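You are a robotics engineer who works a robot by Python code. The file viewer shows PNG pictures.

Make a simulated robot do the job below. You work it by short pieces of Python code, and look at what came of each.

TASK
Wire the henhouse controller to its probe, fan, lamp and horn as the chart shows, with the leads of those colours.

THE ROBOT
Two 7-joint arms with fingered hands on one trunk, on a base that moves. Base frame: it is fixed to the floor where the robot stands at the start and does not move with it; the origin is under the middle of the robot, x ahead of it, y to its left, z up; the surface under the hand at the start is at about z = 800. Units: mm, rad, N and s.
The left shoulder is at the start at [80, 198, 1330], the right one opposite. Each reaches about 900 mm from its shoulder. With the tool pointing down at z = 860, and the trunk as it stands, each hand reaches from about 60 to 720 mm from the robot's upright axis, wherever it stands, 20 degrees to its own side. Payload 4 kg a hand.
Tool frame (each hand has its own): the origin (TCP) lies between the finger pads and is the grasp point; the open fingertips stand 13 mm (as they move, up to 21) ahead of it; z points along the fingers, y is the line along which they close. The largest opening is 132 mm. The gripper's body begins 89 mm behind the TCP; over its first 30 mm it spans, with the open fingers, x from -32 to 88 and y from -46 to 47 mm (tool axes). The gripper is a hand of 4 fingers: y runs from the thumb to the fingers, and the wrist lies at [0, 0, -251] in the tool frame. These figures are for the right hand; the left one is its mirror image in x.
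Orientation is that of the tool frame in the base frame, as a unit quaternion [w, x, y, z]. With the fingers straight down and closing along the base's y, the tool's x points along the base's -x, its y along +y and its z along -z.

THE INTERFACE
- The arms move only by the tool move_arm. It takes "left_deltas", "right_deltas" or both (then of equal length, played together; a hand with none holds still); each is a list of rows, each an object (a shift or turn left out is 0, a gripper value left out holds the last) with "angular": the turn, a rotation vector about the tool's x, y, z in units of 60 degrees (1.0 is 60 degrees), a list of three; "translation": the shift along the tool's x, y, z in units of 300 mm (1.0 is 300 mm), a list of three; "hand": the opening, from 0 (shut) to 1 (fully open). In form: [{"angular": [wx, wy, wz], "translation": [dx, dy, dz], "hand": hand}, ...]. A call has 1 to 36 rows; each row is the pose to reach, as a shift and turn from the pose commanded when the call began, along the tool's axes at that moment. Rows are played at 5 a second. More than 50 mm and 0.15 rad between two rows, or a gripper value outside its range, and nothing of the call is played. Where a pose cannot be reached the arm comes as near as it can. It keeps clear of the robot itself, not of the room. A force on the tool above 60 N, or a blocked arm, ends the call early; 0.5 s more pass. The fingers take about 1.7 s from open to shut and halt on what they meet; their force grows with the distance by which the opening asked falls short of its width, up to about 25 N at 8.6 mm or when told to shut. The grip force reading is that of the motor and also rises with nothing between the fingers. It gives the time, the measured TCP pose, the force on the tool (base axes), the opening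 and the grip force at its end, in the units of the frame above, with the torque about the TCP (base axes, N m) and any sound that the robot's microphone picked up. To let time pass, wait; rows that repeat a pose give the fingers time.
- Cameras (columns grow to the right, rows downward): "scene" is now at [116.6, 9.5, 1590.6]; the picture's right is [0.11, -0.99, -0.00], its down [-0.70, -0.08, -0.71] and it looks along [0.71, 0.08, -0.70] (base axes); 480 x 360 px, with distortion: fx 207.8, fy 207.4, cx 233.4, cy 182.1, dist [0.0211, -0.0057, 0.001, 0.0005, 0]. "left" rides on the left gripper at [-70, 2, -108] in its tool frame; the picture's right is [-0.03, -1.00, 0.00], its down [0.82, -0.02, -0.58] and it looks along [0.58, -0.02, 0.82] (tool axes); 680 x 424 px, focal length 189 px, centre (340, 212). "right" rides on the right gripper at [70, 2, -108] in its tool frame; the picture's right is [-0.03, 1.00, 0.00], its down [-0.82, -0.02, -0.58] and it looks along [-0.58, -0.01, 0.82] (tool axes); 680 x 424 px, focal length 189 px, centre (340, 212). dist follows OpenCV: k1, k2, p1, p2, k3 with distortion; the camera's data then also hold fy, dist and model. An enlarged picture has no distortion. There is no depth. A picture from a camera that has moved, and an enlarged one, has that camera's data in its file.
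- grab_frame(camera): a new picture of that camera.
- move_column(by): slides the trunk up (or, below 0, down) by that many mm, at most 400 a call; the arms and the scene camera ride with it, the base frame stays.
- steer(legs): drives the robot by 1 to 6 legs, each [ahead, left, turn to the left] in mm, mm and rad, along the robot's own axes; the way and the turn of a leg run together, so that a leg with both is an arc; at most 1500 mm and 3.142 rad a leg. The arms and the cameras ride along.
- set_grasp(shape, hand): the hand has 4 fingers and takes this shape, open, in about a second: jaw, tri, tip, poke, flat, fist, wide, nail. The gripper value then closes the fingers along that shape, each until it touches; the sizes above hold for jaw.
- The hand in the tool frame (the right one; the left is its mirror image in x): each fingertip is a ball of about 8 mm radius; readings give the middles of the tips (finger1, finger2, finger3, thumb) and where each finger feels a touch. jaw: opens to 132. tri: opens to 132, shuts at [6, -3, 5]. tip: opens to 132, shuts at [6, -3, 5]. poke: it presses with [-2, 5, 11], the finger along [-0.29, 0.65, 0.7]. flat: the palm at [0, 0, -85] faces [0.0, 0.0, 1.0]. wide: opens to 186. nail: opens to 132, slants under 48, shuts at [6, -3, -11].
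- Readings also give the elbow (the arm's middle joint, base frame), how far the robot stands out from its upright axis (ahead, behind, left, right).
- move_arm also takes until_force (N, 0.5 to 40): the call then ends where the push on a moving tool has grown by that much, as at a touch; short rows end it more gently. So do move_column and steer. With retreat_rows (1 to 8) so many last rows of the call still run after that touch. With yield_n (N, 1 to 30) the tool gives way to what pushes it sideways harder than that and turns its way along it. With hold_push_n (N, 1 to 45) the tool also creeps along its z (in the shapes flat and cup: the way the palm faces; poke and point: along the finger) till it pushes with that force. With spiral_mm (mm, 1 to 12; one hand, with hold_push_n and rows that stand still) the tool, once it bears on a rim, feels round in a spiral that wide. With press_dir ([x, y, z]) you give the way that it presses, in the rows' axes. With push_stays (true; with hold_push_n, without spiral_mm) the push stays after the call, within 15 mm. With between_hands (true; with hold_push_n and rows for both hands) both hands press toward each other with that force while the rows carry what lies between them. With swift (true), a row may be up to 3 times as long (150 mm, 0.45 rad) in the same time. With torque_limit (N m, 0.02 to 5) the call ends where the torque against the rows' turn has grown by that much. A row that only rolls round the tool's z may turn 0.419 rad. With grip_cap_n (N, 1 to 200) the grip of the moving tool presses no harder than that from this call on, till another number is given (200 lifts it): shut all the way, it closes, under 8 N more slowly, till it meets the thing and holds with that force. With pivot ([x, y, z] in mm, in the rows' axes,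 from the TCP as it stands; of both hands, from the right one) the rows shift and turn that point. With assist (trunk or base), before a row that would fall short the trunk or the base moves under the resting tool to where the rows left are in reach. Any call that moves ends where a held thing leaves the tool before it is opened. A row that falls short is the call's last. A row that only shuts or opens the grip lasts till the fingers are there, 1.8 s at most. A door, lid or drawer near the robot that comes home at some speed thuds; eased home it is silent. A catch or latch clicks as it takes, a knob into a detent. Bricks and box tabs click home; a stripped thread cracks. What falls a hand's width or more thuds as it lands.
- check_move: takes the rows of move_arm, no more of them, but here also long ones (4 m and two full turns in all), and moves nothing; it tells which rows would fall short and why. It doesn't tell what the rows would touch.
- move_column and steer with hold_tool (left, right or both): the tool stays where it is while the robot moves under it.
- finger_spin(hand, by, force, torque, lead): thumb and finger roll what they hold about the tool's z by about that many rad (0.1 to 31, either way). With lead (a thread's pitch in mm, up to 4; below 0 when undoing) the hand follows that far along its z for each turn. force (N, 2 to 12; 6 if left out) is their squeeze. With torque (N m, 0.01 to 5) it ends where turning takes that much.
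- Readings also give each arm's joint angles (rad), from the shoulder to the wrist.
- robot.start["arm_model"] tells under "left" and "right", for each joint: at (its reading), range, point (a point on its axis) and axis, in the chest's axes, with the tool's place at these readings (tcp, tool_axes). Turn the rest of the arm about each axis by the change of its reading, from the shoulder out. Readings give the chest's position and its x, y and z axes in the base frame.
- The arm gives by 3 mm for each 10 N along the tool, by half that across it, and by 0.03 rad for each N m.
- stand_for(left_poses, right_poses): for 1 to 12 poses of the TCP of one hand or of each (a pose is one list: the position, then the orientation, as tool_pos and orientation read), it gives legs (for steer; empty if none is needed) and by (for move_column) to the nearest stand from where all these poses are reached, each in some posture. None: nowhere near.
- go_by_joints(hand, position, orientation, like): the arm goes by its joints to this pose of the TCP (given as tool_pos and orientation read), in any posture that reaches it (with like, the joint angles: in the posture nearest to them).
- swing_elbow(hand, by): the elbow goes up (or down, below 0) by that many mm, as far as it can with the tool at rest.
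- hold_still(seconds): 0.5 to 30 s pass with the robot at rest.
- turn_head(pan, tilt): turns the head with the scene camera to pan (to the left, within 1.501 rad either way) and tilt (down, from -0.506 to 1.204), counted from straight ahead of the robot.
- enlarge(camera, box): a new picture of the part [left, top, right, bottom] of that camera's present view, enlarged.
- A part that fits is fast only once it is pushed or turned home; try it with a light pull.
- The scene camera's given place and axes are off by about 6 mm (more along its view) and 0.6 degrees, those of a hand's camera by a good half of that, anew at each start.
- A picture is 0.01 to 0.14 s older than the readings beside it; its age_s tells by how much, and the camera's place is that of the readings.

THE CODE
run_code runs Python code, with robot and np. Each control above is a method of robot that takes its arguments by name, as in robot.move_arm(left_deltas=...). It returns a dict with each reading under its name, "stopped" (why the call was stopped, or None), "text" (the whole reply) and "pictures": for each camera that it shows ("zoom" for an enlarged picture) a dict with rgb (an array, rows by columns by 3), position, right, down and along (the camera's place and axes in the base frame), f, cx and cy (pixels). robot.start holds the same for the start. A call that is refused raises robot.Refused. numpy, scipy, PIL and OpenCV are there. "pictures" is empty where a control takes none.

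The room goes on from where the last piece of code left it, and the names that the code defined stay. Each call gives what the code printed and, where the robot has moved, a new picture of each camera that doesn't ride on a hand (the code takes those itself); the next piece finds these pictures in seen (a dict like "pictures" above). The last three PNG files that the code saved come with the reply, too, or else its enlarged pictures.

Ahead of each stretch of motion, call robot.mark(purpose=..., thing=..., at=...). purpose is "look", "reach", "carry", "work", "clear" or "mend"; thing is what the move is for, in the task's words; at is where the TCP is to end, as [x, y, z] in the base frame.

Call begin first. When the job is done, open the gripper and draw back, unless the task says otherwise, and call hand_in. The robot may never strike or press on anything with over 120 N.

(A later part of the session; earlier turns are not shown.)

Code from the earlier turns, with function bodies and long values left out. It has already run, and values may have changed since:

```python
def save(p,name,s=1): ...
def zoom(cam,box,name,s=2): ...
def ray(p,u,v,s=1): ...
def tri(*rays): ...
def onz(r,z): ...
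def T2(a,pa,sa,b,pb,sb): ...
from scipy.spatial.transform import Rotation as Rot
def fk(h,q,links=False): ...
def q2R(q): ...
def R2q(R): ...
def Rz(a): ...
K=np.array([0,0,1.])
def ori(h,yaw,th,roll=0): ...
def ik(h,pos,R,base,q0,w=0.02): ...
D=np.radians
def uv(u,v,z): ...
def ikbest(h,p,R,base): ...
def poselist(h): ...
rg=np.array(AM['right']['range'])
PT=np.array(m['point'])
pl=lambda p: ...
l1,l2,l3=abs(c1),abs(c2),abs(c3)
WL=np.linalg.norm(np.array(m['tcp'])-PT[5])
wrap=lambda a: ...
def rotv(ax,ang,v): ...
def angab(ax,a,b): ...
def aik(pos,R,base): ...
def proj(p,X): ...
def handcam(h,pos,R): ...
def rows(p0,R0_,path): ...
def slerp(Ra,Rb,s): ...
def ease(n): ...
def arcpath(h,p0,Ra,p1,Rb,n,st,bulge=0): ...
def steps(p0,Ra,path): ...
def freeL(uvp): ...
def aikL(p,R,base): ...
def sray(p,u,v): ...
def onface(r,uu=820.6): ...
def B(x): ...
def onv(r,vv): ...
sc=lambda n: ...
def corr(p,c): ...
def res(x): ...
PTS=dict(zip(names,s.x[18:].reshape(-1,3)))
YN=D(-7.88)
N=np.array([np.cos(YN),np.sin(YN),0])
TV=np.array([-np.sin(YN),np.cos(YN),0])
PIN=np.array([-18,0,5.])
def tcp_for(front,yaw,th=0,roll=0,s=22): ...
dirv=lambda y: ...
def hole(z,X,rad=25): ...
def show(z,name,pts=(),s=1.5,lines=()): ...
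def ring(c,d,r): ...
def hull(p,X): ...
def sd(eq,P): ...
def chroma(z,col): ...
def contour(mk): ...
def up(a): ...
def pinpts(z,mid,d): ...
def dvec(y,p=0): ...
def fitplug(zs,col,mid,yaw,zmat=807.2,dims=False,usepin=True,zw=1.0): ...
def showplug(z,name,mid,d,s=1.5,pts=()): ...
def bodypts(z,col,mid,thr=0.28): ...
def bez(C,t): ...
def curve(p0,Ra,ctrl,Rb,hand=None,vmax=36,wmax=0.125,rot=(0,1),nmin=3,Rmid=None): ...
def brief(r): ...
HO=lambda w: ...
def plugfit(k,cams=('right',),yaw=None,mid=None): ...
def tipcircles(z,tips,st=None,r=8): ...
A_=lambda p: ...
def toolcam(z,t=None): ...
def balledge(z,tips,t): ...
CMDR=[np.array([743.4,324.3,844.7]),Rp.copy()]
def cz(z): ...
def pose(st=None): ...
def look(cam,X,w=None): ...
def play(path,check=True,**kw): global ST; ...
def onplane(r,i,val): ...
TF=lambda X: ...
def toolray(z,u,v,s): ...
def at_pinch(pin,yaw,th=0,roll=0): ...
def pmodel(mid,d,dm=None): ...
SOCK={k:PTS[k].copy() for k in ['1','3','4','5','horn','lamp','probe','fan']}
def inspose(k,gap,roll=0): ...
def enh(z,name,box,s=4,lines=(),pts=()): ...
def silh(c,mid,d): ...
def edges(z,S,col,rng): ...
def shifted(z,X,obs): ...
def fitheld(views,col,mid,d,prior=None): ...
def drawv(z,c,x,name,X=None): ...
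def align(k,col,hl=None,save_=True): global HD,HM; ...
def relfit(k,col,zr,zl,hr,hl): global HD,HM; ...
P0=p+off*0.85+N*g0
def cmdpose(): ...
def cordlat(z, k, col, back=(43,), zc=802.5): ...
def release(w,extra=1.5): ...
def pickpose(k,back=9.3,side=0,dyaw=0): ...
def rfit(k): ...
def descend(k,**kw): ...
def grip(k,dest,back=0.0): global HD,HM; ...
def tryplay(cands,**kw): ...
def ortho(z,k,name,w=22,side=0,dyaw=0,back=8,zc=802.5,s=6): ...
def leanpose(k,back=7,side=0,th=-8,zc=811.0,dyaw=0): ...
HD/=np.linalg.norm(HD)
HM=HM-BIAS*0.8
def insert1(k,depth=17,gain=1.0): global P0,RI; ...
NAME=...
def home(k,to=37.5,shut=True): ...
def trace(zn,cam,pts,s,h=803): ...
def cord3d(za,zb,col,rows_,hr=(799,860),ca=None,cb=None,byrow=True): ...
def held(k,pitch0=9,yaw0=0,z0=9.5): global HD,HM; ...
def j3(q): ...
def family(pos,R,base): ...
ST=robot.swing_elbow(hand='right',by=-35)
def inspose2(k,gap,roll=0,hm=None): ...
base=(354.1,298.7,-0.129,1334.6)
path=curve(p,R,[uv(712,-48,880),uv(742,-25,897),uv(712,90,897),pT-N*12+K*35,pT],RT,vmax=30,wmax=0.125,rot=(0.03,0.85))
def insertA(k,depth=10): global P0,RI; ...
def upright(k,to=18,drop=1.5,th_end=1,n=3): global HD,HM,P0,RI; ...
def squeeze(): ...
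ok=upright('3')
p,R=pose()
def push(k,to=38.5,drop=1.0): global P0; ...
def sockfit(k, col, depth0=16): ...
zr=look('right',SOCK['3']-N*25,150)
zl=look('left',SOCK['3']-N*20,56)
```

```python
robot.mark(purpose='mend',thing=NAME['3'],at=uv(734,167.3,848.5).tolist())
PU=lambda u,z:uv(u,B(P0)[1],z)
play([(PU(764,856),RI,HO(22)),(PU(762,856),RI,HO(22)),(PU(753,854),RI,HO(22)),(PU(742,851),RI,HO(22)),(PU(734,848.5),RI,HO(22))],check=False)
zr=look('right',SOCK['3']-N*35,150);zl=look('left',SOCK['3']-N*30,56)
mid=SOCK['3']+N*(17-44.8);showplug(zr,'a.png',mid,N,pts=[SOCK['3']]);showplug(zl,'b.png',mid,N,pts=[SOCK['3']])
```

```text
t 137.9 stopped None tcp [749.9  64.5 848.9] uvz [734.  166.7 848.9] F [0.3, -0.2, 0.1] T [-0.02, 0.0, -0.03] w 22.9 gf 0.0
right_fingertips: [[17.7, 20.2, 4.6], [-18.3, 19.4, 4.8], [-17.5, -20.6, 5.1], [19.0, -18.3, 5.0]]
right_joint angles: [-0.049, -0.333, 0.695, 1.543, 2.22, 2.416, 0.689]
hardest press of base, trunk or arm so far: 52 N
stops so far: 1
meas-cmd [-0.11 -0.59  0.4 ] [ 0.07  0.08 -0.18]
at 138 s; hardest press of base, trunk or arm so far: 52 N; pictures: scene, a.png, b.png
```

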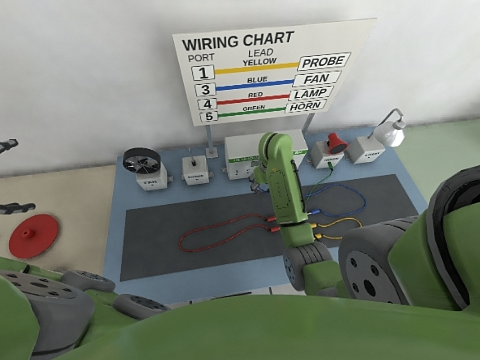

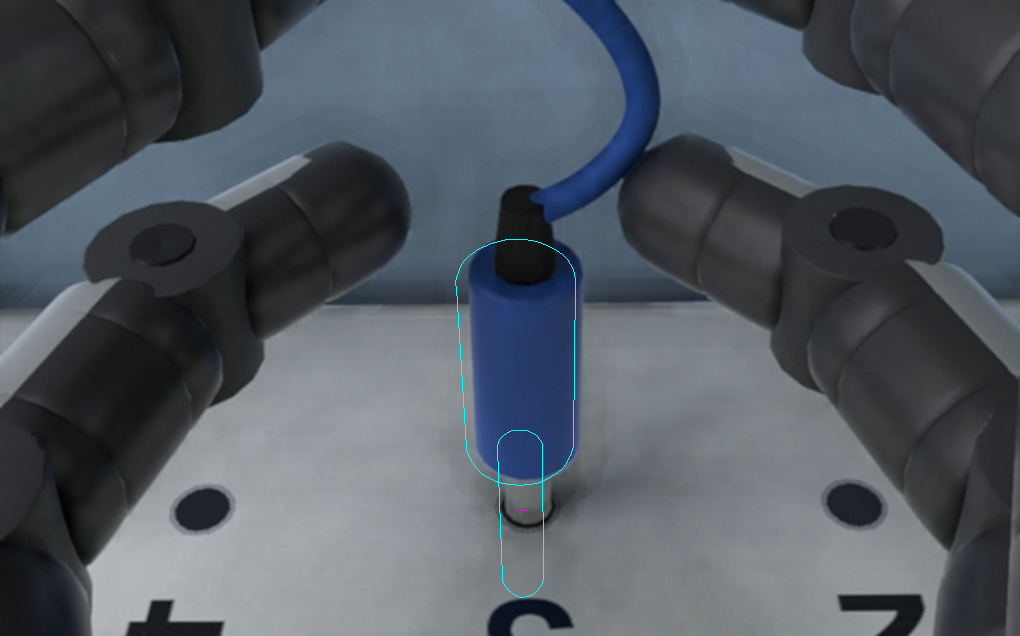

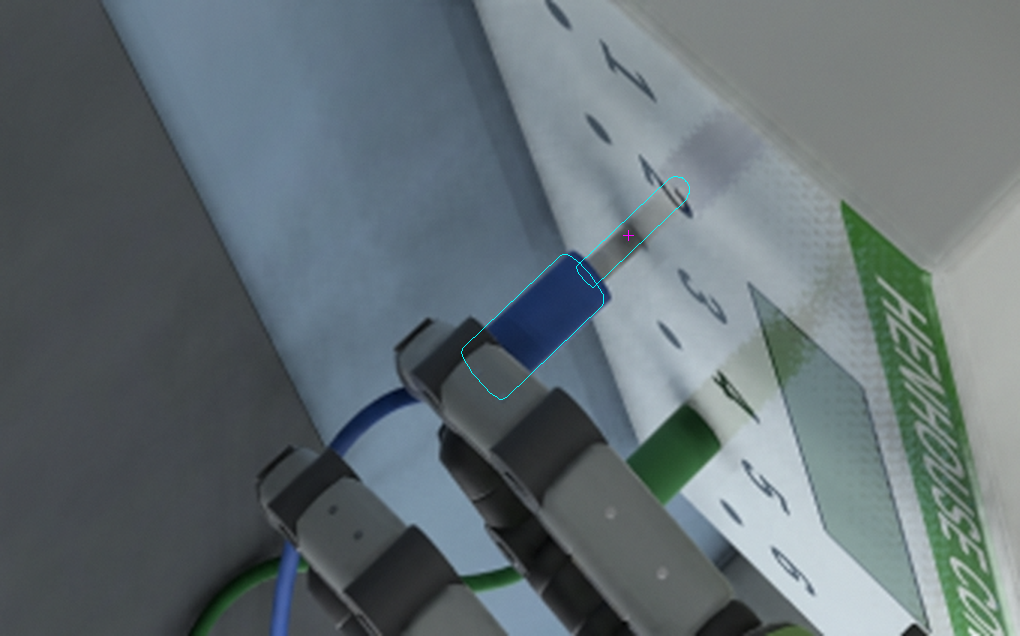

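```python
robot.mark(purpose='work',thing=NAME['3'],at=uv(748,168,848.5).tolist())
p=uv(734,168.0,848.5);play([(p,RI,0.0)],check=False)
def shove(k,dist):
    global PB
    p,R=pose();PB=p
    play([(p+N*s_,R,None) for s_ in list(np.arange(4,dist-1,4))+[dist,dist]],until_force=24,check=False)
    if ST['stopped']: CMDR[0]=p+N*((cmdpose()-p)@N)
    print('moved',(np.array(ST['right_tool_pos'])-p)@N,'cmd',(CMDR[0]-p)@N)
    zr=look('right',SOCK[k]-N*20,150);show(zr,'a.png');zl=look('left',SOCK[k]-N*20,56);show(zl,'b.png')
shove('3',22)
```

```text
t 139.4 stopped None tcp [749.4  67.2 849.2] uvz [733.1 169.3 849.2] F [-0.8, 2.2, 1.4] T [0.01, 0.0, 0.02] w 0.4 gf 19.0
right_fingertips: [[17.9, 7.4, 6.6], [-18.2, 10.9, 6.5], [-17.6, -12.8, 4.3], [19.2, -5.0, 7.2]]
right_touch: [-, -, [-18.9, -5.0, 6.5], -]
right_joint angles: [-0.052, -0.332, 0.695, 1.541, 2.218, 2.417, 0.691]
hardest press of base, trunk or arm so far: 52 N
stops so far: 1
meas-cmd [-0.7   1.42  0.7 ] [-0.05  0.08 -0.18]
t 141.3 stopped None tcp [765.6  63.4 847. ] uvz [749.7 167.8 847. ] F [-10.5, 1.8, -1.9] T [0.01, 0.08, -0.02] w 0.4 gf 25.1
right_fingertips: [[17.1, 6.1, 6.6], [-17.4, 7.1, 5.8], [-17.4, -8.0, 2.9], [18.2, -3.5, 5.8]]
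right_touch: [-, [-18.7, 2.2, 2.9], [-19.4, -4.1, 2.6], -]
right_joint angles: [-0.049, -0.262, 0.675, 1.477, 2.224, 2.41, 0.696]
heard: snap
hardest press of base, trunk or arm so far: 52 N
stops so far: 1
meas-cmd [-6.29  0.63 -1.5 ] [-0.01  0.66 -0.06]
moved 15.678667250107546 cmd 22.000000000000018
at 144 s; hardest press of base, trunk or arm so far: 52 N; pictures: scene, a.png, b.png
```

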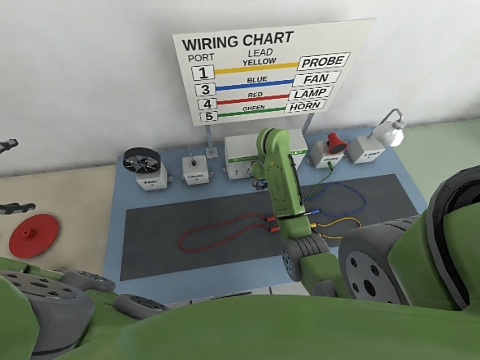

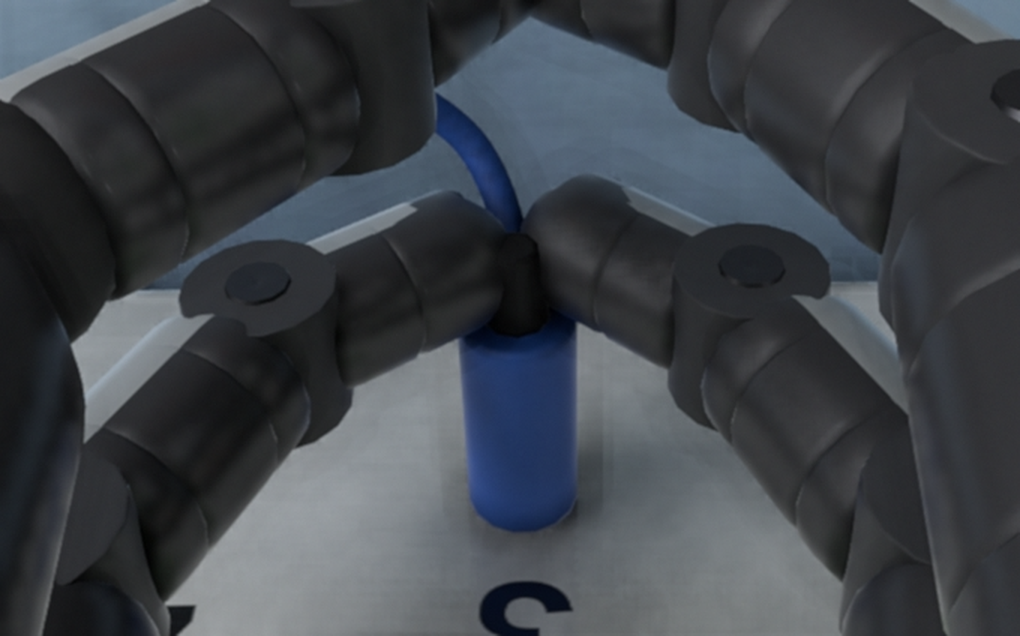

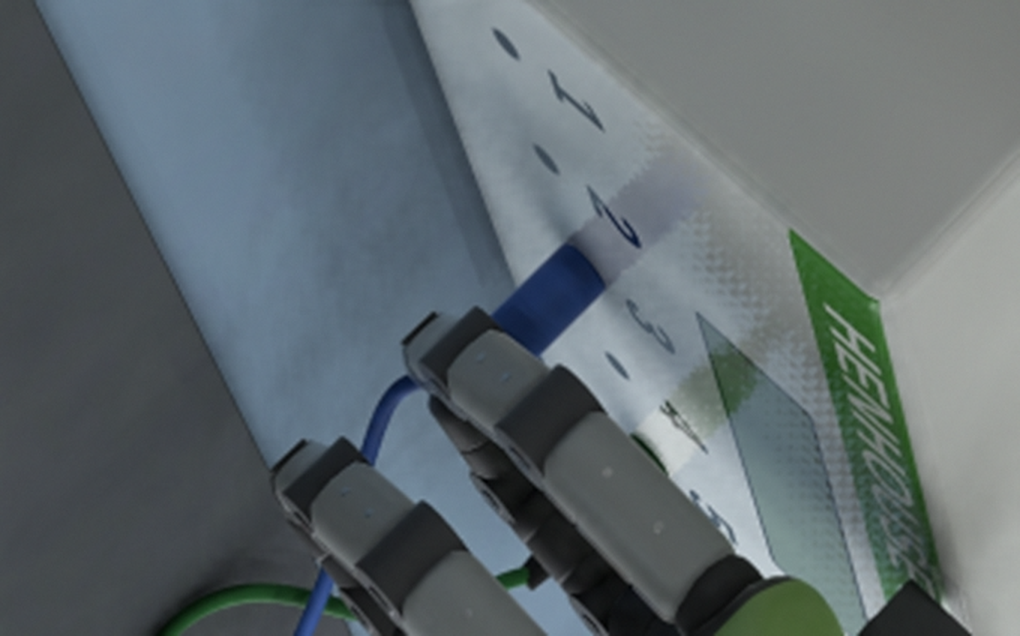

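```python
def tug(k,extra=3.2):
    p,R=pose();m=np.array(ST['right_tool_pos']);b=(p-m)@N+extra
    play([(p-N*b*.6,R,None),(p-N*b,R,None),(p-N*b,R,None)],check=False)
    print('pull N',np.array(ST['right_ft_force'])@N,'moved',(np.array(ST['right_tool_pos'])-m)@N)
    zr=look('right',SOCK[k]-N*20,150);show(zr,'a.png')
tug('3')
z=look('scene',uv(640,50,810),240);show(z,'b.png',s=2,pts=[PTS[k+'mid'] for k in ('b1','y1','y2','r1','r2')])
```

```text
t 147.2 stopped None tcp [762.6  63.6 848. ] uvz [746.7 167.6 848. ] F [1.8, 0.3, -4.2] T [0.02, 0.06, -0.02] w 0.4 gf 25.3
right_fingertips: [[17.1, 6.1, 6.6], [-17.1, 7.9, 6.4], [-17.4, -8.0, 2.9], [18.2, -3.5, 5.8]]
right_touch: [-, [-18.5, 2.5, 3.1], [-18.5, -3.8, 2.9], -]
right_joint angles: [-0.051, -0.288, 0.682, 1.504, 2.222, 2.412, 0.695]
hardest press of base, trunk or arm so far: 52 N
stops so far: 1
meas-cmd [ 0.14 -0.47 -0.5 ] [-0.03  0.31 -0.06]
pull N 1.741873648768171 moved -2.99909189719667
at 150 s; hardest press of base, trunk or arm so far: 52 N; pictures: scene, a.png, b.png
```

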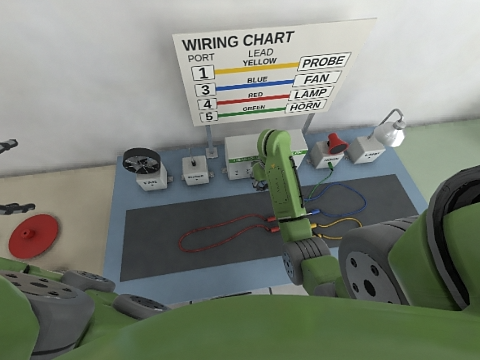

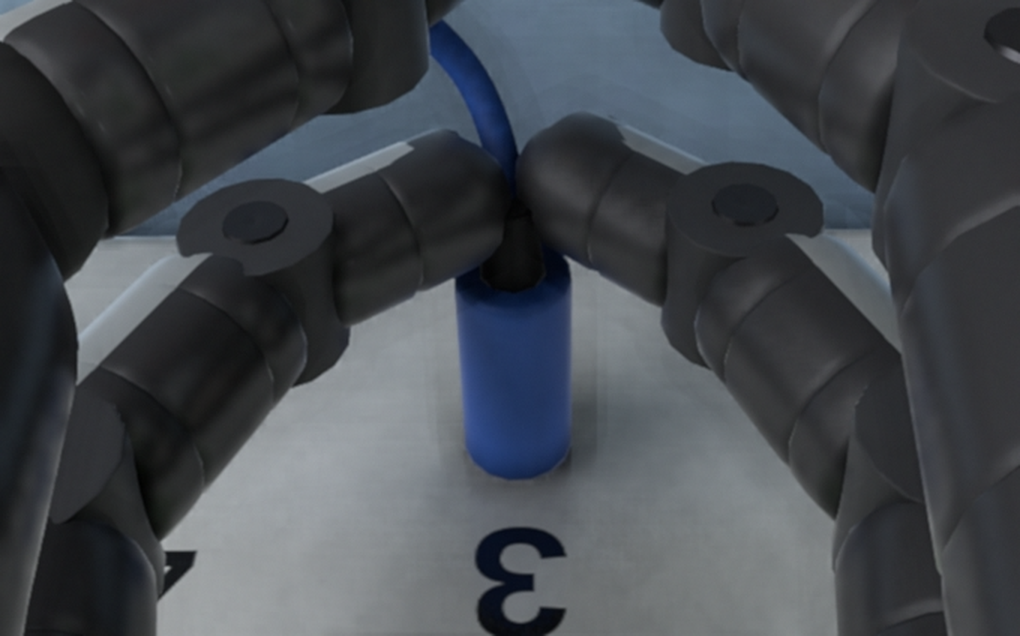

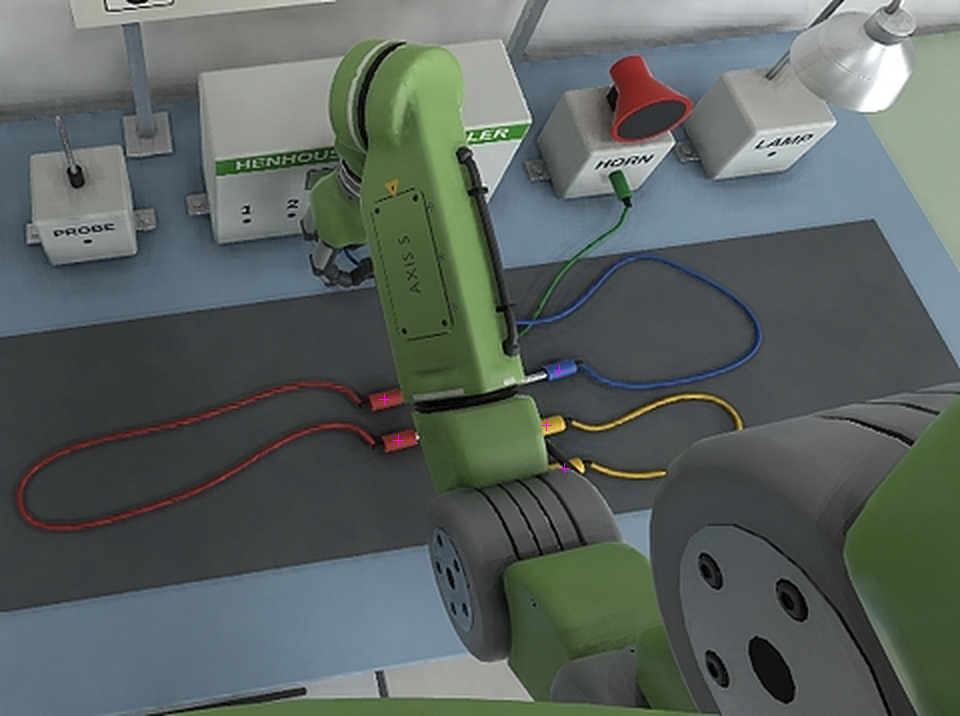

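```python
print(l1,l2,l3,WL,PT[1],np.round(rg,2))
def basefor(u,v,z,h=YN): x=uv(u,v,0);return (x[0],x[1],h,z)
def sockpose(k,du,th=0,roll=0,dz=6):
    return at_pinch(SOCK[k]-N*du+K*(dz-5),YN,D(th),roll)
T_={'b1':leanpose('b1',th=-9),'fanS':sockpose('fan',62,-8),'fanH':sockpose('fan',33),'y2':leanpose('y2',th=-9),'y1':leanpose('y1',th=-9),'p1S':sockpose('1',62,-8),'p1':sockpose('1',33),'prS':sockpose('probe',62,-8),'pr':sockpose('probe',33),'r2':leanpose('r2',th=-9),'r1':leanpose('r1',th=-9),'p4S':sockpose('4',62,-8),'p4':sockpose('4',33)}
for st in [(310,340,1334,0),(250,380,1334,0),(250,380,1260,0),(215,380,1260,0),(215,340,1260,0),(215,270,1334,0),(215,270,1290,0),(240,380,1260,.2),(240,380,1300,.2),(200,380,1260,.3)]:
    b=basefor(*st[:3],YN+st[3]);o=[]
    for k,(pp,Rr) in T_.items():
        mg,q=aik(pp,Rr,b);f=family(pp,Rr,b);o.append('%s %.2f r%d a%.1f'%(k,mg,f[0],f[2]))
    print(st,' | '.join(o))
```

```text
167.95642190406923 171.76975119948744 307.22971692170114 251.40017899754966 [  78.9 -197.5    0.2] [[-1.87  1.87]
 [-1.15  2.16]
 [-0.45  1.66]
 [ 0.03  2.57]
 [-2.86  2.86]
 [-2.86  2.86]
 [-3.    3.  ]]
(310, 340, 1334, 0) b1 0.62 r272 a0.6 | fanS 0.28 r583 a-0.9 | fanH 0.32 r579 a-0.9 | y2 0.55 r214 a0.6 | y1 0.45 r184 a0.7 | p1S 0.45 r389 a-0.3 | p1 0.55 r383 a-0.3 | prS 0.49 r464 a-0.6 | pr 0.55 r458 a-0.7 | r2 0.46 r230 a0.0 | r1 0.41 r190 a0.0 | p4S 0.43 r371 a0.0 | p4 0.55 r364 a0.1
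(250, 380, 1334, 0) b1 0.61 r344 a0.6 | fanS 0.22 r595 a-0.8 | fanH 0.30 r590 a-0.8 | y2 0.62 r286 a0.6 | y1 0.60 r256 a0.7 | p1S 0.54 r438 a-0.2 | p1 0.55 r431 a-0.2 | prS 0.52 r492 a-0.5 | pr 0.55 r486 a-0.5 | r2 0.45 r293 a0.1 | r1 0.46 r255 a0.2 | p4S 0.53 r434 a0.1 | p4 0.55 r428 a0.1
(250, 380, 1260, 0) b1 0.55 r344 a0.6 | fanS 0.46 r595 a-0.8 | fanH 0.49 r590 a-0.8 | y2 0.48 r286 a0.6 | y1 0.44 r256 a0.7 | p1S 0.28 r438 a-0.2 | p1 0.43 r431 a-0.2 | prS 0.45 r492 a-0.5 | pr 0.55 r486 a-0.5 | r2 0.35 r293 a0.1 | r1 0.27 r255 a0.2 | p4S 0.28 r434 a0.1 | p4 0.43 r428 a0.1
(215, 380, 1260, 0) b1 0.54 r374 a0.5 | fanS 0.31 r621 a-0.7 | fanH 0.37 r616 a-0.7 | y2 0.53 r316 a0.5 | y1 0.49 r284 a0.6 | p1S 0.36 r472 a-0.2 | p1 0.49 r465 a-0.2 | prS 0.46 r523 a-0.5 | pr 0.55 r517 a-0.5 | r2 0.36 r328 a0.1 | r1 0.35 r289 a0.2 | p4S 0.36 r469 a0.1 | p4 0.49 r462 a0.1
(215, 340, 1260, 0) b1 0.52 r356 a0.4 | fanS -1.00 r648 a-0.8 | fanH -1.00 r643 a-0.8 | y2 0.48 r298 a0.4 | y1 0.43 r263 a0.5 | p1S 0.39 r481 a-0.2 | p1 0.51 r474 a-0.3 | prS 0.46 r543 a-0.5 | pr 0.55 r537 a-0.6 | r2 0.40 r325 a0.0 | r1 0.37 r285 a0.0 | p4S 0.35 r466 a0.0 | p4 0.49 r459 a0.0
(215, 270, 1334, 0) b1 0.65 r333 a0.2 | fanS -1.00 r698 a-0.8 | fanH -1.00 r694 a-0.8 | y2 0.63 r279 a0.2 | y1 0.57 r240 a0.2 | p1S 0.51 r503 a-0.4 | p1 0.53 r496 a-0.4 | prS 0.32 r582 a-0.6 | pr 0.35 r576 a-0.7 | r2 0.46 r332 a-0.2 | r1 0.46 r292 a-0.2 | p4S 0.55 r469 a-0.1 | p4 0.55 r462 a-0.1
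(215, 270, 1290, 0) b1 0.59 r333 a0.2 | fanS -1.00 r698 a-0.8 | fanH -1.00 r694 a-0.8 | y2 0.51 r279 a0.2 | y1 0.46 r240 a0.2 | p1S 0.51 r503 a-0.4 | p1 0.55 r496 a-0.4 | prS 0.45 r582 a-0.6 | pr 0.46 r576 a-0.7 | r2 0.46 r332 a-0.2 | r1 0.46 r292 a-0.2 | p4S 0.45 r469 a-0.1 | p4 0.55 r462 a-0.1
(240, 380, 1260, 0.2) b1 0.56 r333 a0.9 | fanS 0.50 r561 a-0.6 | fanH 0.55 r556 a-0.6 | y2 0.46 r275 a0.9 | y1 0.45 r248 a1.0 | p1S 0.19 r407 a0.1 | p1 0.35 r400 a0.1 | prS 0.34 r459 a-0.3 | pr 0.48 r453 a-0.3 | r2 0.32 r270 a0.4 | r1 0.23 r232 a0.5 | p4S 0.20 r410 a0.4 | p4 0.35 r403 a0.4
(240, 380, 1300, 0.2) b1 0.63 r333 a0.9 | fanS 0.47 r561 a-0.6 | fanH 0.49 r556 a-0.6 | y2 0.57 r275 a0.9 | y1 0.58 r248 a1.0 | p1S 0.36 r407 a0.1 | p1 0.49 r400 a0.1 | prS 0.47 r459 a-0.3 | pr 0.55 r453 a-0.3 | r2 0.41 r270 a0.4 | r1 0.38 r232 a0.5 | p4S 0.36 r410 a0.4 | p4 0.49 r403 a0.4
(200, 380, 1260, 0.3) b1 0.57 r358 a0.9 | fanS 0.49 r570 a-0.4 | fanH 0.55 r564 a-0.4 | y2 0.51 r301 a1.0 | y1 0.46 r273 a1.1 | p1S 0.28 r428 a0.2 | p1 0.42 r421 a0.2 | prS 0.38 r473 a-0.1 | pr 0.49 r467 a-0.2 | r2 0.35 r295 a0.6 | r1 0.28 r258 a0.6 | p4S 0.28 r435 a0.5 | p4 0.43 r428 a0.5
at 150 s; hardest press of base, trunk or arm so far: 52 N; pictures: none, as the robot has not moved
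```

```python
def simq(q0,path,base,k0=0.0,qref=None):
    bx,by,bh,cz_=base;Bm=Rz(bh);q=np.array(q0,float);out=[]
    def err(q,p,R):
        T,A=fk('right',q);return np.r_[(p-T)/300,Rot.from_matrix(R@A.T).as_rotvec()]
    for a,Rr,_ in path:
        p=Bm.T@(np.array(a)-[bx,by,cz_]);R=Bm.T@Rr
        for it in range(4):
            e=err(q,p,R);J=np.array([(e-err(q+np.eye(7)[i]*1e-4,p,R))/1e-4 for i in range(7)]).T
            Ji=np.linalg.pinv(J);q=q+Ji@e
            if k0: q=q+(np.eye(7)-Ji@J)@((rg.mean(1) if qref is None else qref)-q)*k0
        out.append(q.copy())
    return np.array(out)
qs=[0.581,-0.763,1.216,1.264,2.45,1.915,-1.712]
for k0 in (0,.01,.03): print(k0,simq(qs,path,base,k0)[-1])
print('real',[-0.061,-0.309,0.836,1.326,2.059,2.63,0.525])
for st in [(240,385,1334,0),(215,385,1290,0),(215,380,1260,0)]:
    b=basefor(*st[:3],YN+st[3]);print(st,family(*T_['b1'],b),aik(*T_['fanS'],b))
print(robot.check_move(right_deltas=[{'translation':[0,0,-.1]}]))
```

```text
0 [-0.06 -0.3   0.83  1.33  2.04  2.65  0.51]
0.01 [-0.06 -0.26  0.76  1.38  2.    2.7   0.46]
0.03 [-0.06 -0.25  0.73  1.4   1.98  2.72  0.45]
real [-0.061, -0.309, 0.836, 1.326, 2.059, 2.63, 0.525]
(240, 385, 1334, 0) (355, -267, np.float64(0.57), [(-30, np.float64(-0.49), np.float64(2.05), 12, -155, 89, -114), (-25, np.float64(-0.6), np.float64(1.97), -1, -147, 77, -137), (-20, np.float64(-0.66), np.float64(1.85), -8, -143, 66, -162), (-15, np.float64(-0.67), np.float64(1.7), -9, -142, 58, -188), (-10, np.float64(-0.64), np.float64(1.52), -6, -144, 52, -214), (-5, np.float64(-0.57), np.float64(1.32), 2, -149, 49, -240), (0, np.float64(-0.48), np.float64(1.08), 14, -157, 48, -267), (5, np.float64(-0.34), np.float64(0.79), 31, -168, 49, -294), (10, np.float64(-0.14), np.float64(0.38), 59, -185, 52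, -320)]) (np.float64(0.20238909512845416), array([-0.74,  1.02, -0.02,  0.41,  2.66,  1.83,  1.73]))
(215, 385, 1290, 0) (376, -223, np.float64(0.53), [(-30, np.float64(-0.2), np.float64(2.14), 51, -181, 110, -70), (-25, np.float64(-0.38), np.float64(2.11), 25, -167, 98, -93), (-20, np.float64(-0.51), np.float64(2.04), 8, -157, 88, -118), (-15, np.float64(-0.58), np.float64(1.92), -1, -151, 80, -144), (-10, np.float64(-0.6), np.float64(1.78), -3, -150, 74, -170), (-5, np.float64(-0.58), np.float64(1.61), -1, -151, 70, -196), (0, np.float64(-0.53), np.float64(1.41), 6, -155, 69, -223), (5, np.float64(-0.44), np.float64(1.19), 18, -162, 70, -250), (10, np.float64(-0.32), np.float64(0.93), 34, -172, 74, -276), (15, np.float64(-0.15), np.float64(0.59), 58, -186, 80, -303), (20, np.float64(0.25), np.float64(-0.19), 115, -219, 88, -328)]) (np.float64(0.2302892291279095), array([-0.72,  1.19, -0.15,  0.4 ,  2.63,  1.88,  1.68]))
(215, 380, 1260, 0) (374, -193, np.float64(0.52), [(-30, np.float64(-0.04), np.float64(2.24), 73, -195, 108, -40), (-25, np.float64(-0.27), np.float64(2.24), 40, -175, 95, -63), (-20, np.float64(-0.46), np.float64(2.19), 14, -161, 85, -88), (-15, np.float64(-0.59), np.float64(2.1), -1, -152, 77, -114), (-10, np.float64(-0.64), np.float64(1.97), -8, -148, 71, -140), (-5, np.float64(-0.65), np.float64(1.82), -9, -148, 68, -166), (0, np.float64(-0.61), np.float64(1.64), -4, -150, 67, -193), (5, np.float64(-0.54), np.float64(1.44), 4, -155, 68, -220), (10, np.float64(-0.44), np.float64(1.22), 16, -162, 71, -246), (15, np.float64(-0.32), np.float64(0.96), 34, -172, 77, -273), (20, np.float64(-0.15), np.float64(0.63), 58, -186, 85, -298), (25, np.float64(0.15), np.float64(0.05), 101, -211, 95, -323)]) (np.float64(0.30649971106642093), array([-0.72,  1.1 ,  0.02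,  0.43,  2.56,  2.03,  1.62]))
{'stopped': None, 'text': 'every row is in reach\nright fingertips at the last pose, as now bent (base frame): [[744.0, 72.0, 873.0], [780.0, 69.0, 874.0], [778.0, 54.0, 876.0], [742.0, 63.0, 874.0]]', 'every row is in reach': '', 'right fingertips at the last pose, as now bent (base frame)': [[744.0, 72.0, 873.0], [780.0, 69.0, 874.0], [778.0, 54.0, 876.0], [742.0, 63.0, 874.0]], 'pictures': {}}
at 152 s; hardest press of base, trunk or arm so far: 52 N; pictures: scene
```

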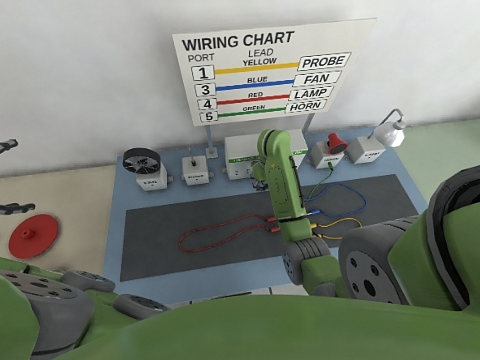

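```python
qn=np.array(ST['right_joint angles']);p,R=pose();base=(354.1,298.7,-0.129,1334.6)
pc=p-N*25+K*60
qc=simq(qn,curve(p,R,[pc],R),base)[-1]
def ride(p,R,b0,b1):
    Rr=Rz(b1[2]-b0[2]);return Rr@(p-[b0[0],b0[1],b0[3]])+[b1[0],b1[1],b1[3]],Rr@R
for st in [(250,390,1280,-0.05),(250,400,1280,-0.15),(240,400,1280,-0.1),(260,400,1300,-0.2),(270,410,1334,-0.2),(250,410,1290,-0.25),(215,270,1334,0)]:
    b=basefor(*st[:3],YN+st[3]);p1,R1=ride(pc,R,base,b);pb,Rb=T_['b1']
    pa=curve(p1,R1,[pb+K*70,pb],Rb);Q=simq(qc,pa,b)
    pf,Rf=T_['fanS'];f=family(pf,Rf,b)
    o=''
    if np.hypot(f[0],f[1])<645:
        Q2=simq(Q[-1],curve(pb,Rb,[pb+K*90,pf-N*40+K*60,pf],Rf),b);o=(Q2[-1],np.minimum(Q2-rg[:,0],rg[:,1]-Q2).min().round(2))
    print(st,'b1',Q[-1],j3(Q[-1])[0],'fan |w|',np.hypot(f[0],f[1]).round(),o)
    for kk in ('y2','y1'):
        pb,Rb=T_[kk];Q=simq(qc,curve(p1,R1,[pb+K*70,pb],Rb),b);print('   ',kk,j3(Q[-1])[0],end='')
    print()
```

```text
(250, 390, 1280, -0.05) b1 [ 0.52 -0.54  1.24  1.1   2.3   2.1  -1.45] [   4. -155. -144.] fan |w| 625.0 (array([-0.79,  1.04, -0.24,  0.87,  0.89,  4.06, -0.02]), np.float64(-1.2))
    y2 [ -24. -138. -118.]    y1 [ -30. -120. -102.]
(250, 400, 1280, -0.15) b1 [ 0.4  -0.45  1.21  1.04  2.3   2.1  -1.43] [  12. -169. -151.] fan |w| 636.0 (array([-0.86,  1.14, -0.27,  0.72,  2.52,  2.1 ,  1.58]), np.float64(-0.25))
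    y2 [ -21. -155. -128.]    y1 [ -32. -139. -112.]
(240, 400, 1280, -0.1) b1 [ 0.46 -0.44  1.21  1.03  2.3   2.1  -1.43] [  15. -166. -152.] fan |w| 634.0 (array([-0.81,  1.21, -0.41,  0.8 ,  2.52,  2.1 ,  1.57]), np.float64(-0.41))
    y2 [ -18. -149. -128.]    y1 [ -28. -133. -112.]
(260, 400, 1300, -0.2) b1 [ 0.34 -0.42  1.12  1.07  2.33  2.06 -1.39] [  15. -175. -153.] fan |w| 644.0 (array([-0.92,  1.18, -0.24,  0.54,  2.61,  1.92,  1.66]), np.float64(-0.07))
    y2 [ -19. -162. -132.]    y1 [ -30. -147. -117.]
(270, 410, 1334, -0.2) b1 [ 0.38 -0.37  0.98  1.1   2.38  1.96 -1.37] [  22. -175. -156.] fan |w| 642.0 (array([-0.91,  1.06, -0.16,  0.55,  2.63,  1.88,  1.68]), np.float64(0.09))
    y2 [ -10. -161. -138.]    y1 [ -20. -146. -125.]
(250, 410, 1290, -0.25) b1 [ 0.28 -0.33  1.12  0.99  2.32  2.07 -1.39] [  27. -182. -159.] fan |w| 650.0 
    y2 [ -11. -171. -139.]    y1 [ -26. -158. -125.]
(215, 270, 1334, 0) b1 [ 0.23 -0.52  1.    1.24  2.31  2.05 -1.07] [  -2. -179. -146.] fan |w| 736.0 
    y2 [ -31. -179. -126.]    y1 [ -45. -171. -110.]
at 152 s; hardest press of base, trunk or arm so far: 52 N; pictures: none, as the robot has not moved
```

```python
def curbase():
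    c=np.array(ST['chest position']);a=np.array(ST['chest axes'])[0];return (c[0],c[1],np.arctan2(a[1],a[0]),c[2])
base=curbase();print(B(np.array([base[0],base[1],0])),base)
S2=basefor(215,270,base[3],base[2])
pb,Rb=leanpose('b1',th=-9);ph,Rh=ride(pb+K*38,Rb,S2,base)
p,R=pose();W_=HO(26)
path=[(p,R,W_)]+curve(p,R,[p-N*12+K*60,p-N*30+K*55-TV*50,ph+K*45,ph],Rh,hand=W_,vmax=36,rot=(0.15,1))
Q=simq(ST['right_joint angles'],path,base)
for (a,Rr,_),q in zip(path,Q): print(B(a),B(a+Rr@PIN),j3(q)[0],np.minimum(q-rg[:,0],rg[:,1]-q).min().round(2))
```

```text
[311.7 344.9   0. ] (np.float64(356.0), np.float64(298.9), np.float64(-0.12895668367984545), np.float64(1338.3))
[746.5 168.  848.5] [764.6 168.3 843.8] [  31. -200. -161.] 0.46
[742.4 166.  865.7] [760.4 166.3 861. ] [  26. -200. -159.] 0.38
[737.1 158.5 880.8] [755.2 159.4 876.1] [  19. -199. -157.] 0.31
[733.9 150.9 887.7] [751.7 153.4 882.9] [  13. -198. -154.] 0.28
[731.1 142.3 892.3] [748.6 146.7 887.3] [   9. -197. -152.] 0.27
[728.7 133.  895.3] [745.5 139.2 890.1] [   5. -195. -150.] 0.27
[726.6 122.9 897.1] [742.5 131.1 891.7] [   1. -193. -149.] 0.28
[724.9 112.4 897.9] [739.5 122.4 892.2] [  -2. -191. -147.] 0.3
[723.4 101.5 897.8] [736.6 113.3 891.8] [  -5. -189. -145.] 0.33
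[722.3  90.6 896.8] [733.8 103.9 890.5] [  -7. -187. -144.] 0.36
[721.4  79.8 895. ] [731.   94.5 888.4] [  -8. -185. -143.] 0.4
[720.8  69.5 892.3] [728.4  85.2 885.5] [  -9. -183. -142.] 0.44
[720.5  59.9 888.9] [726.   76.3 881.9] [ -10. -181. -141.] 0.48
[720.3  51.2 884.6] [723.9  68.1 877.3] [ -11. -179. -141.] 0.49
[720.3  43.9 879.3] [722.1  60.9 871.9] [ -11. -178. -140.] 0.49
[720.4  38.2 873. ] [720.5  55.3 865.4] [ -11. -176. -140.] 0.5
[720.5  34.4 865.5] [719.2  51.4 857.9] [ -10. -176. -140.] 0.52
[720.5  33.1 856.8] [718.2  49.9 849. ] [ -10. -176. -141.] 0.54
at 152 s; hardest press of base, trunk or arm so far: 52 N; pictures: none, as the robot has not moved
```

```python
def gosteer(tgt,**kw):
    global ST,base
    b=curbase();d=Rz(b[2]).T@np.array([tgt[0]-b[0],tgt[1]-b[1],0]);dh=tgt[2]-b[2]
    if abs(dh)>1e-6: d=Rz(-dh/2)@d*(dh/2)/np.sin(dh/2)
    p,R=pose();pm,Rm=pose(ST)
    ST=robot.steer(legs=[[float(d[0]),float(d[1]),float(dh)]],**kw);brief(ST)
    base=curbase();CMDR[0],CMDR[1]=ride(p,R,b,base);pr=CMDR[0].copy();CMDR[0]=cmdpose()
    print('base',B(np.array([base[0],base[1],base[3]])),base[2],'cmd',B(CMDR[0]),'ridden',B(pr),'rot',Rot.from_matrix(CMDR[1].T@pose(ST)[1]).as_rotvec(degrees=True))
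robot.mark(purpose='clear',thing=NAME['3'],at=ph.tolist())
play(path)
robot.mark(purpose='reach',thing='second blue plug',at=(pb+K*38).tolist())
gosteer(S2)
z=rfit('b1');ortho(z,'b1','b.png',w=26,back=7)
```

```text
t 158.5 stopped None tcp [716.7 -66.4 858.1] uvz [719.   32.5 858.1] F [0.2, 0.3, 0.1] T [0.0, 0.02, -0.03] w 27.2 gf 0.0
right_fingertips: [[17.6, 20.6, 5.3], [-17.7, 21.9, 5.1], [-18.9, -22.1, 4.8], [19.4, -21.1, 5.6]]
right_joint angles: [0.241, -0.569, 1.11, 1.262, 2.234, 2.175, -1.159]
hardest press of base, trunk or arm so far: 52 N
stops so far: 1
meas-cmd [-1.57 -0.4   1.35] [-0.16 -0.24 -0.05]
t 160.4 stopped None tcp [ 611.1 -127.8  858.4] uvz [622.9 -42.8 858.4] F [0.3, -0.3, 0.5] T [-0.01, -0.01, 0.02] w 27.2 gf 0.1
right_fingertips: [[17.6, 20.6, 5.3], [-17.7, 21.9, 5.1], [-18.9, -22.1, 4.8], [19.4, -21.1, 5.6]]
right_joint angles: [0.239, -0.567, 1.11, 1.258, 2.234, 2.176, -1.162]
hardest press of base, trunk or arm so far: 52 N
stops so far: 1
base [ 212.6  266.8 1338.5] -0.12805128512676833 cmd [623.6 -43.  858.6] ridden [622.7 -44.4 856.3] rot [-0.06 -0.32 -0.31]
b1 [612.59 -97.86 805.7 ] moved [ 0.32  5.07 -1.4 ] yaw 90.38951998764264
cord [(32, [18.0]), (38, []), (45, [33.0]), (52, [])]
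at 160 s; hardest press of base, trunk or arm so far: 52 N; pictures: scene, a.png, b.png
```

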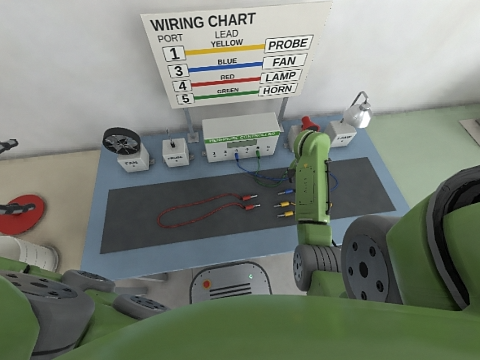

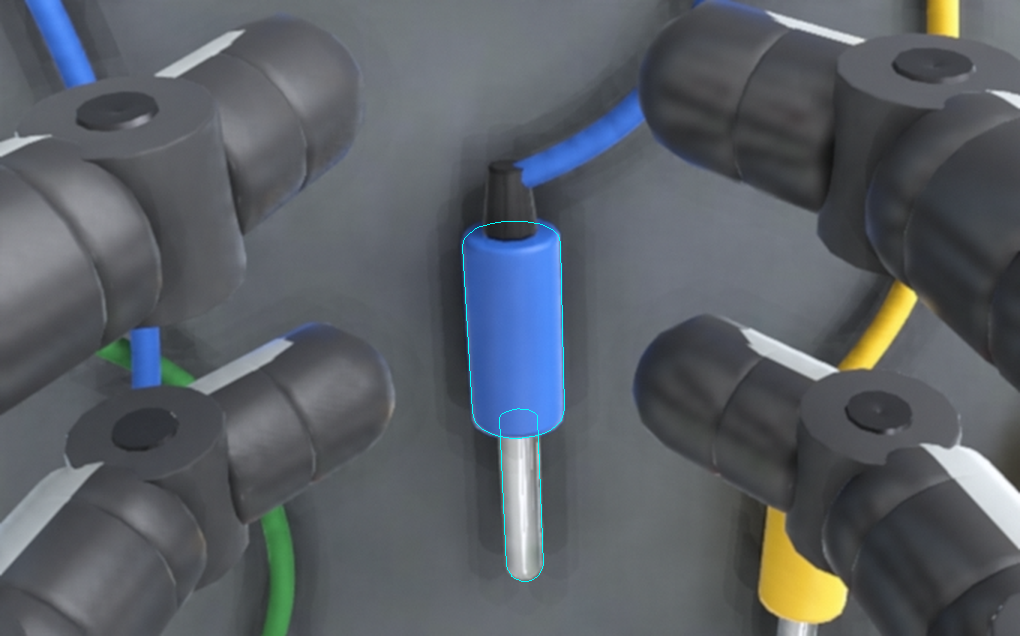

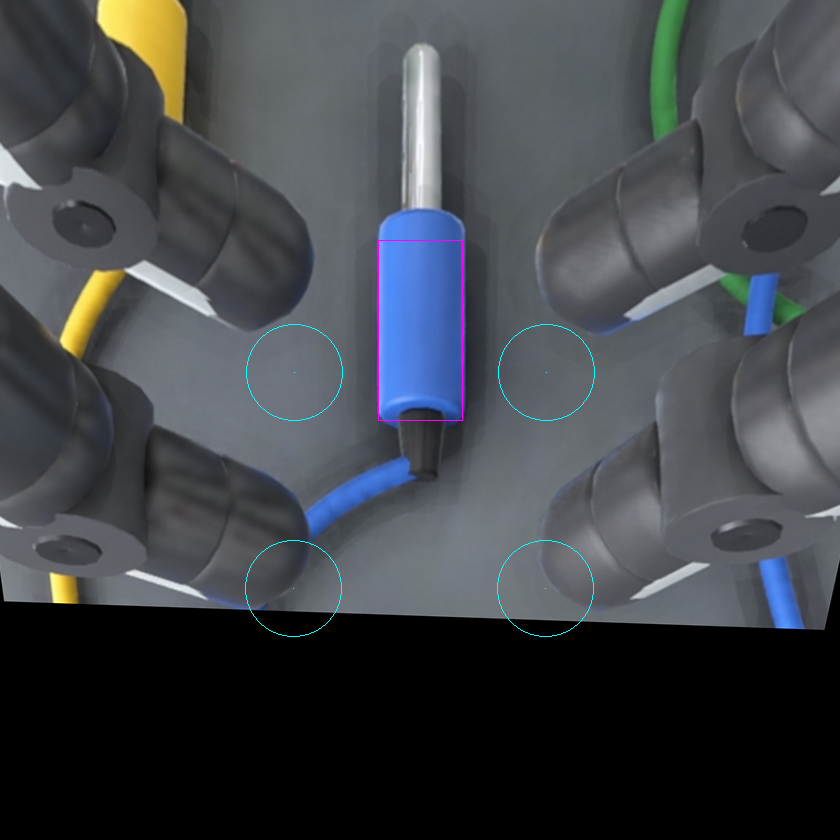

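```python
def pick(k,back=7,side=0,th=-9,zc=810.3,w=None):
    pb,Rb=leanpose(k,back=back,side=side,th=th,zc=zc);p,R=pose()
    robot.mark(purpose='reach',thing=THING[k],at=pb.tolist())
    play(curve(p,R,[pb+K*(p[2]-pb[2])*.55,pb],Rb,hand=None if w is None else HO(w),vmax=14,rot=(0,.6)),check=False)
    play([(pb,Rb,HO(5))],check=False)
THING={'b1':'second blue plug','y2':'first yellow plug','y1':'second yellow plug','r2':'first red plug','r1':'second red plug'}
pick('b1');z=held('b1')
```

```text
t 161.6 stopped None tcp [ 615.5 -120.1  819.2] uvz [626.2 -34.6 819.2] F [0.6, -0.2, 4.4] T [0.1, -0.02, -0.02] w 27.2 gf 0.0
right_fingertips: [[17.6, 20.6, 5.3], [-18.0, 20.8, 6.0], [-17.8, -20.5, 5.1], [19.4, -21.1, 5.6]]
right_touch: [-, [-23.2, 19.4, 14.0], [-22.7, -20.3, 14.0], -]
right_joint angles: [0.22, -0.517, 0.991, 1.241, 2.311, 2.044, -1.063]
hardest press of base, trunk or arm so far: 52 N
stops so far: 1
meas-cmd [2.75 1.76 1.15] [-0.09 -0.16 -0.27]
t 162.9 stopped None tcp [ 612.2 -120.   819.6] uvz [622.9 -34.9 819.6] F [-2.7, -0.6, 4.6] T [0.09, 0.12, 0.1] w 8.4 gf 7.1
right_mean force: [-3.08, -0.55, 7.41]
right_fingertips: [[18.0, 9.8, 5.0], [-18.0, 18.2, 5.7], [-17.6, -9.9, 5.1], [19.2, -10.4, 4.9]]
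right_touch: [-, [-23.0, 15.9, 14.5], [-18.8, -2.3, 7.1], -]
right_joint angles: [0.222, -0.518, 0.997, 1.236, 2.306, 2.054, -1.075]
hardest press of base, trunk or arm so far: 52 N
stops so far: 1
meas-cmd [-0.55  1.86  1.55] [-0.47 -0.41 -0.54]
fit med 0.48 [185]
held [-23.12   3.67   7.15] rel yaw -2.3 pitch 7.8 tip px [ 11.68 239.85]
at 163 s; hardest press of base, trunk or arm so far: 52 N; pictures: scene, a.png
```

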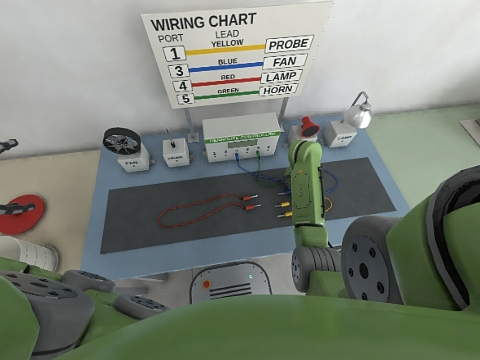

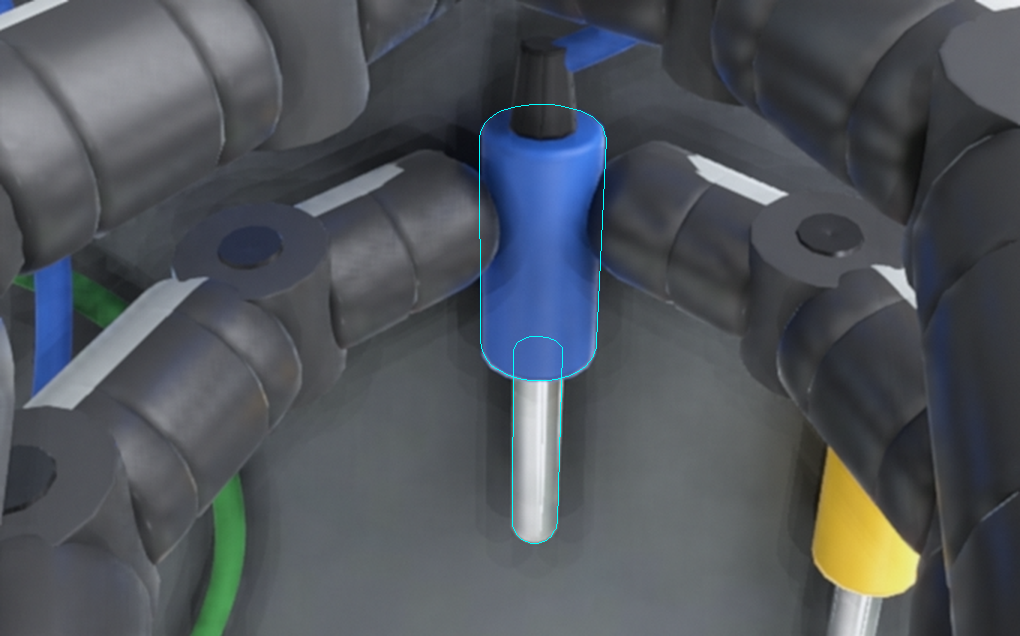

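```python
p,R=pose();play([(p+K*1.2,R,None),(p+K*2.2,R,None),(p+K*2.2,R,None)],check=False);z=held('b1')
```

```text
t 164.3 stopped None tcp [ 613.  -119.7  820.6] uvz [623.6 -34.5 820.6] F [-2.0, -0.4, 2.3] T [0.01, 0.01, 0.04] w 4.6 gf 0.1
right_fingertips: [[17.4, 11.5, 5.1], [-17.9, 11.5, 6.3], [-18.8, -14.8, 5.8], [18.9, -11.5, 5.5]]
right_touch: [-, [-18.2, 5.3, 8.4], [-20.9, -9.9, 10.3], -]
right_joint angles: [0.218, -0.522, 0.998, 1.241, 2.306, 2.056, -1.07]
hardest press of base, trunk or arm so far: 52 N
stops so far: 1
meas-cmd [0.25 2.16 0.35] [-0.32 -0.24 -0.45]
fit med 0.49 [178]
held [-22.72  -1.81   8.58] rel yaw -2.0 pitch 7.4 tip px [-14.72 232.22]
at 164 s; hardest press of base, trunk or arm so far: 52 N; pictures: scene, a.png
```

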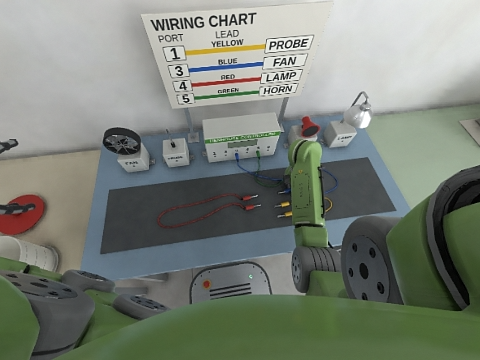

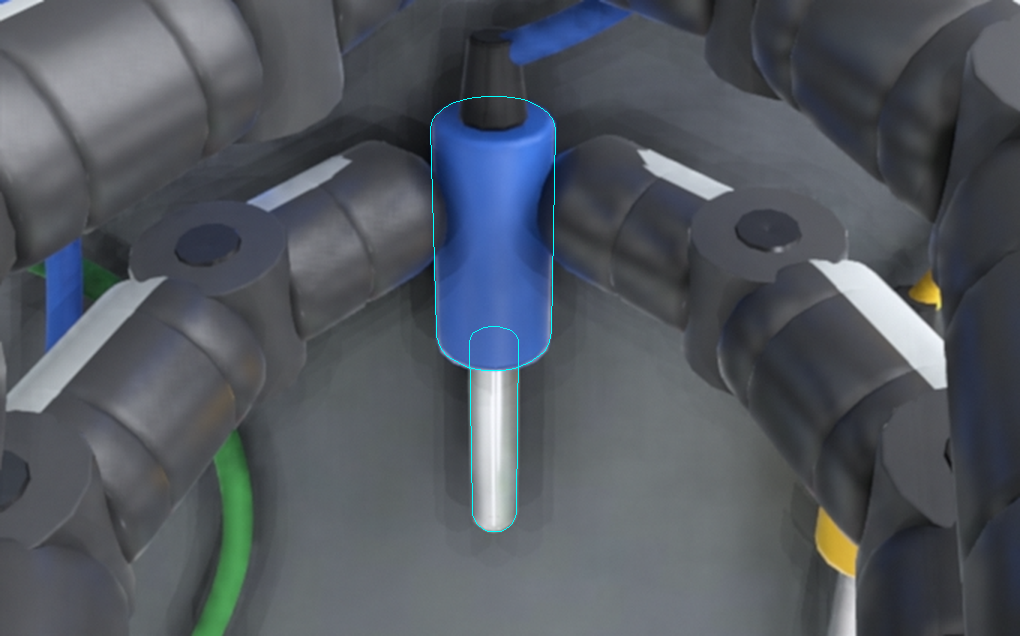

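```python
p,R=pose();pl=uv(655,20,892);Rl=ori('right',YN+D(80),D(-8))
robot.mark(purpose='carry',thing=NAME['fan'],at=pl.tolist())
path=[(p+K*4,R,None)]+curve(p+K*4,R,[p+K*65,pl],Rl,vmax=22,rot=(.3,1))
print(j3(simq(ST['right_joint angles'],path,base)[-1]))
play(path);z=held('b1')
z=look('scene',uv(680,100,810),240);show(z,'b.png',s=2)
```

```text
(array([   8., -194., -152.]), array([ 145., -201., -255.]), array([ 446., -217., -198.]))
t 167.0 stopped None tcp [651.2 -71.5 892.5] uvz [654.9  18.5 892.5] F [-0.3, 0.6, 0.2] T [-0.01, 0.04, 0.0] w 5.6 gf 0.0
right_fingertips: [[17.4, 11.5, 5.1], [-17.6, 11.8, 5.7], [-18.1, -12.1, 5.2], [18.9, -11.5, 5.5]]
right_touch: [-, [-18.9, 7.2, 8.0], [-18.9, -5.9, 6.8], -]
right_joint angles: [0.061, -0.442, 1.155, 1.166, 2.061, 2.436, -0.859]
hardest press of base, trunk or arm so far: 52 N
stops so far: 1
meas-cmd [-0.36 -1.51  0.5 ] [-0.46  0.04 -0.04]
fit med 0.5 [185]
held [-23.35  -0.07   8.91] rel yaw -1.2 pitch 8.8 tip px [ -3.01 236.73]
at 167 s; hardest press of base, trunk or arm so far: 52 N; pictures: scene, a.png, b.png
```

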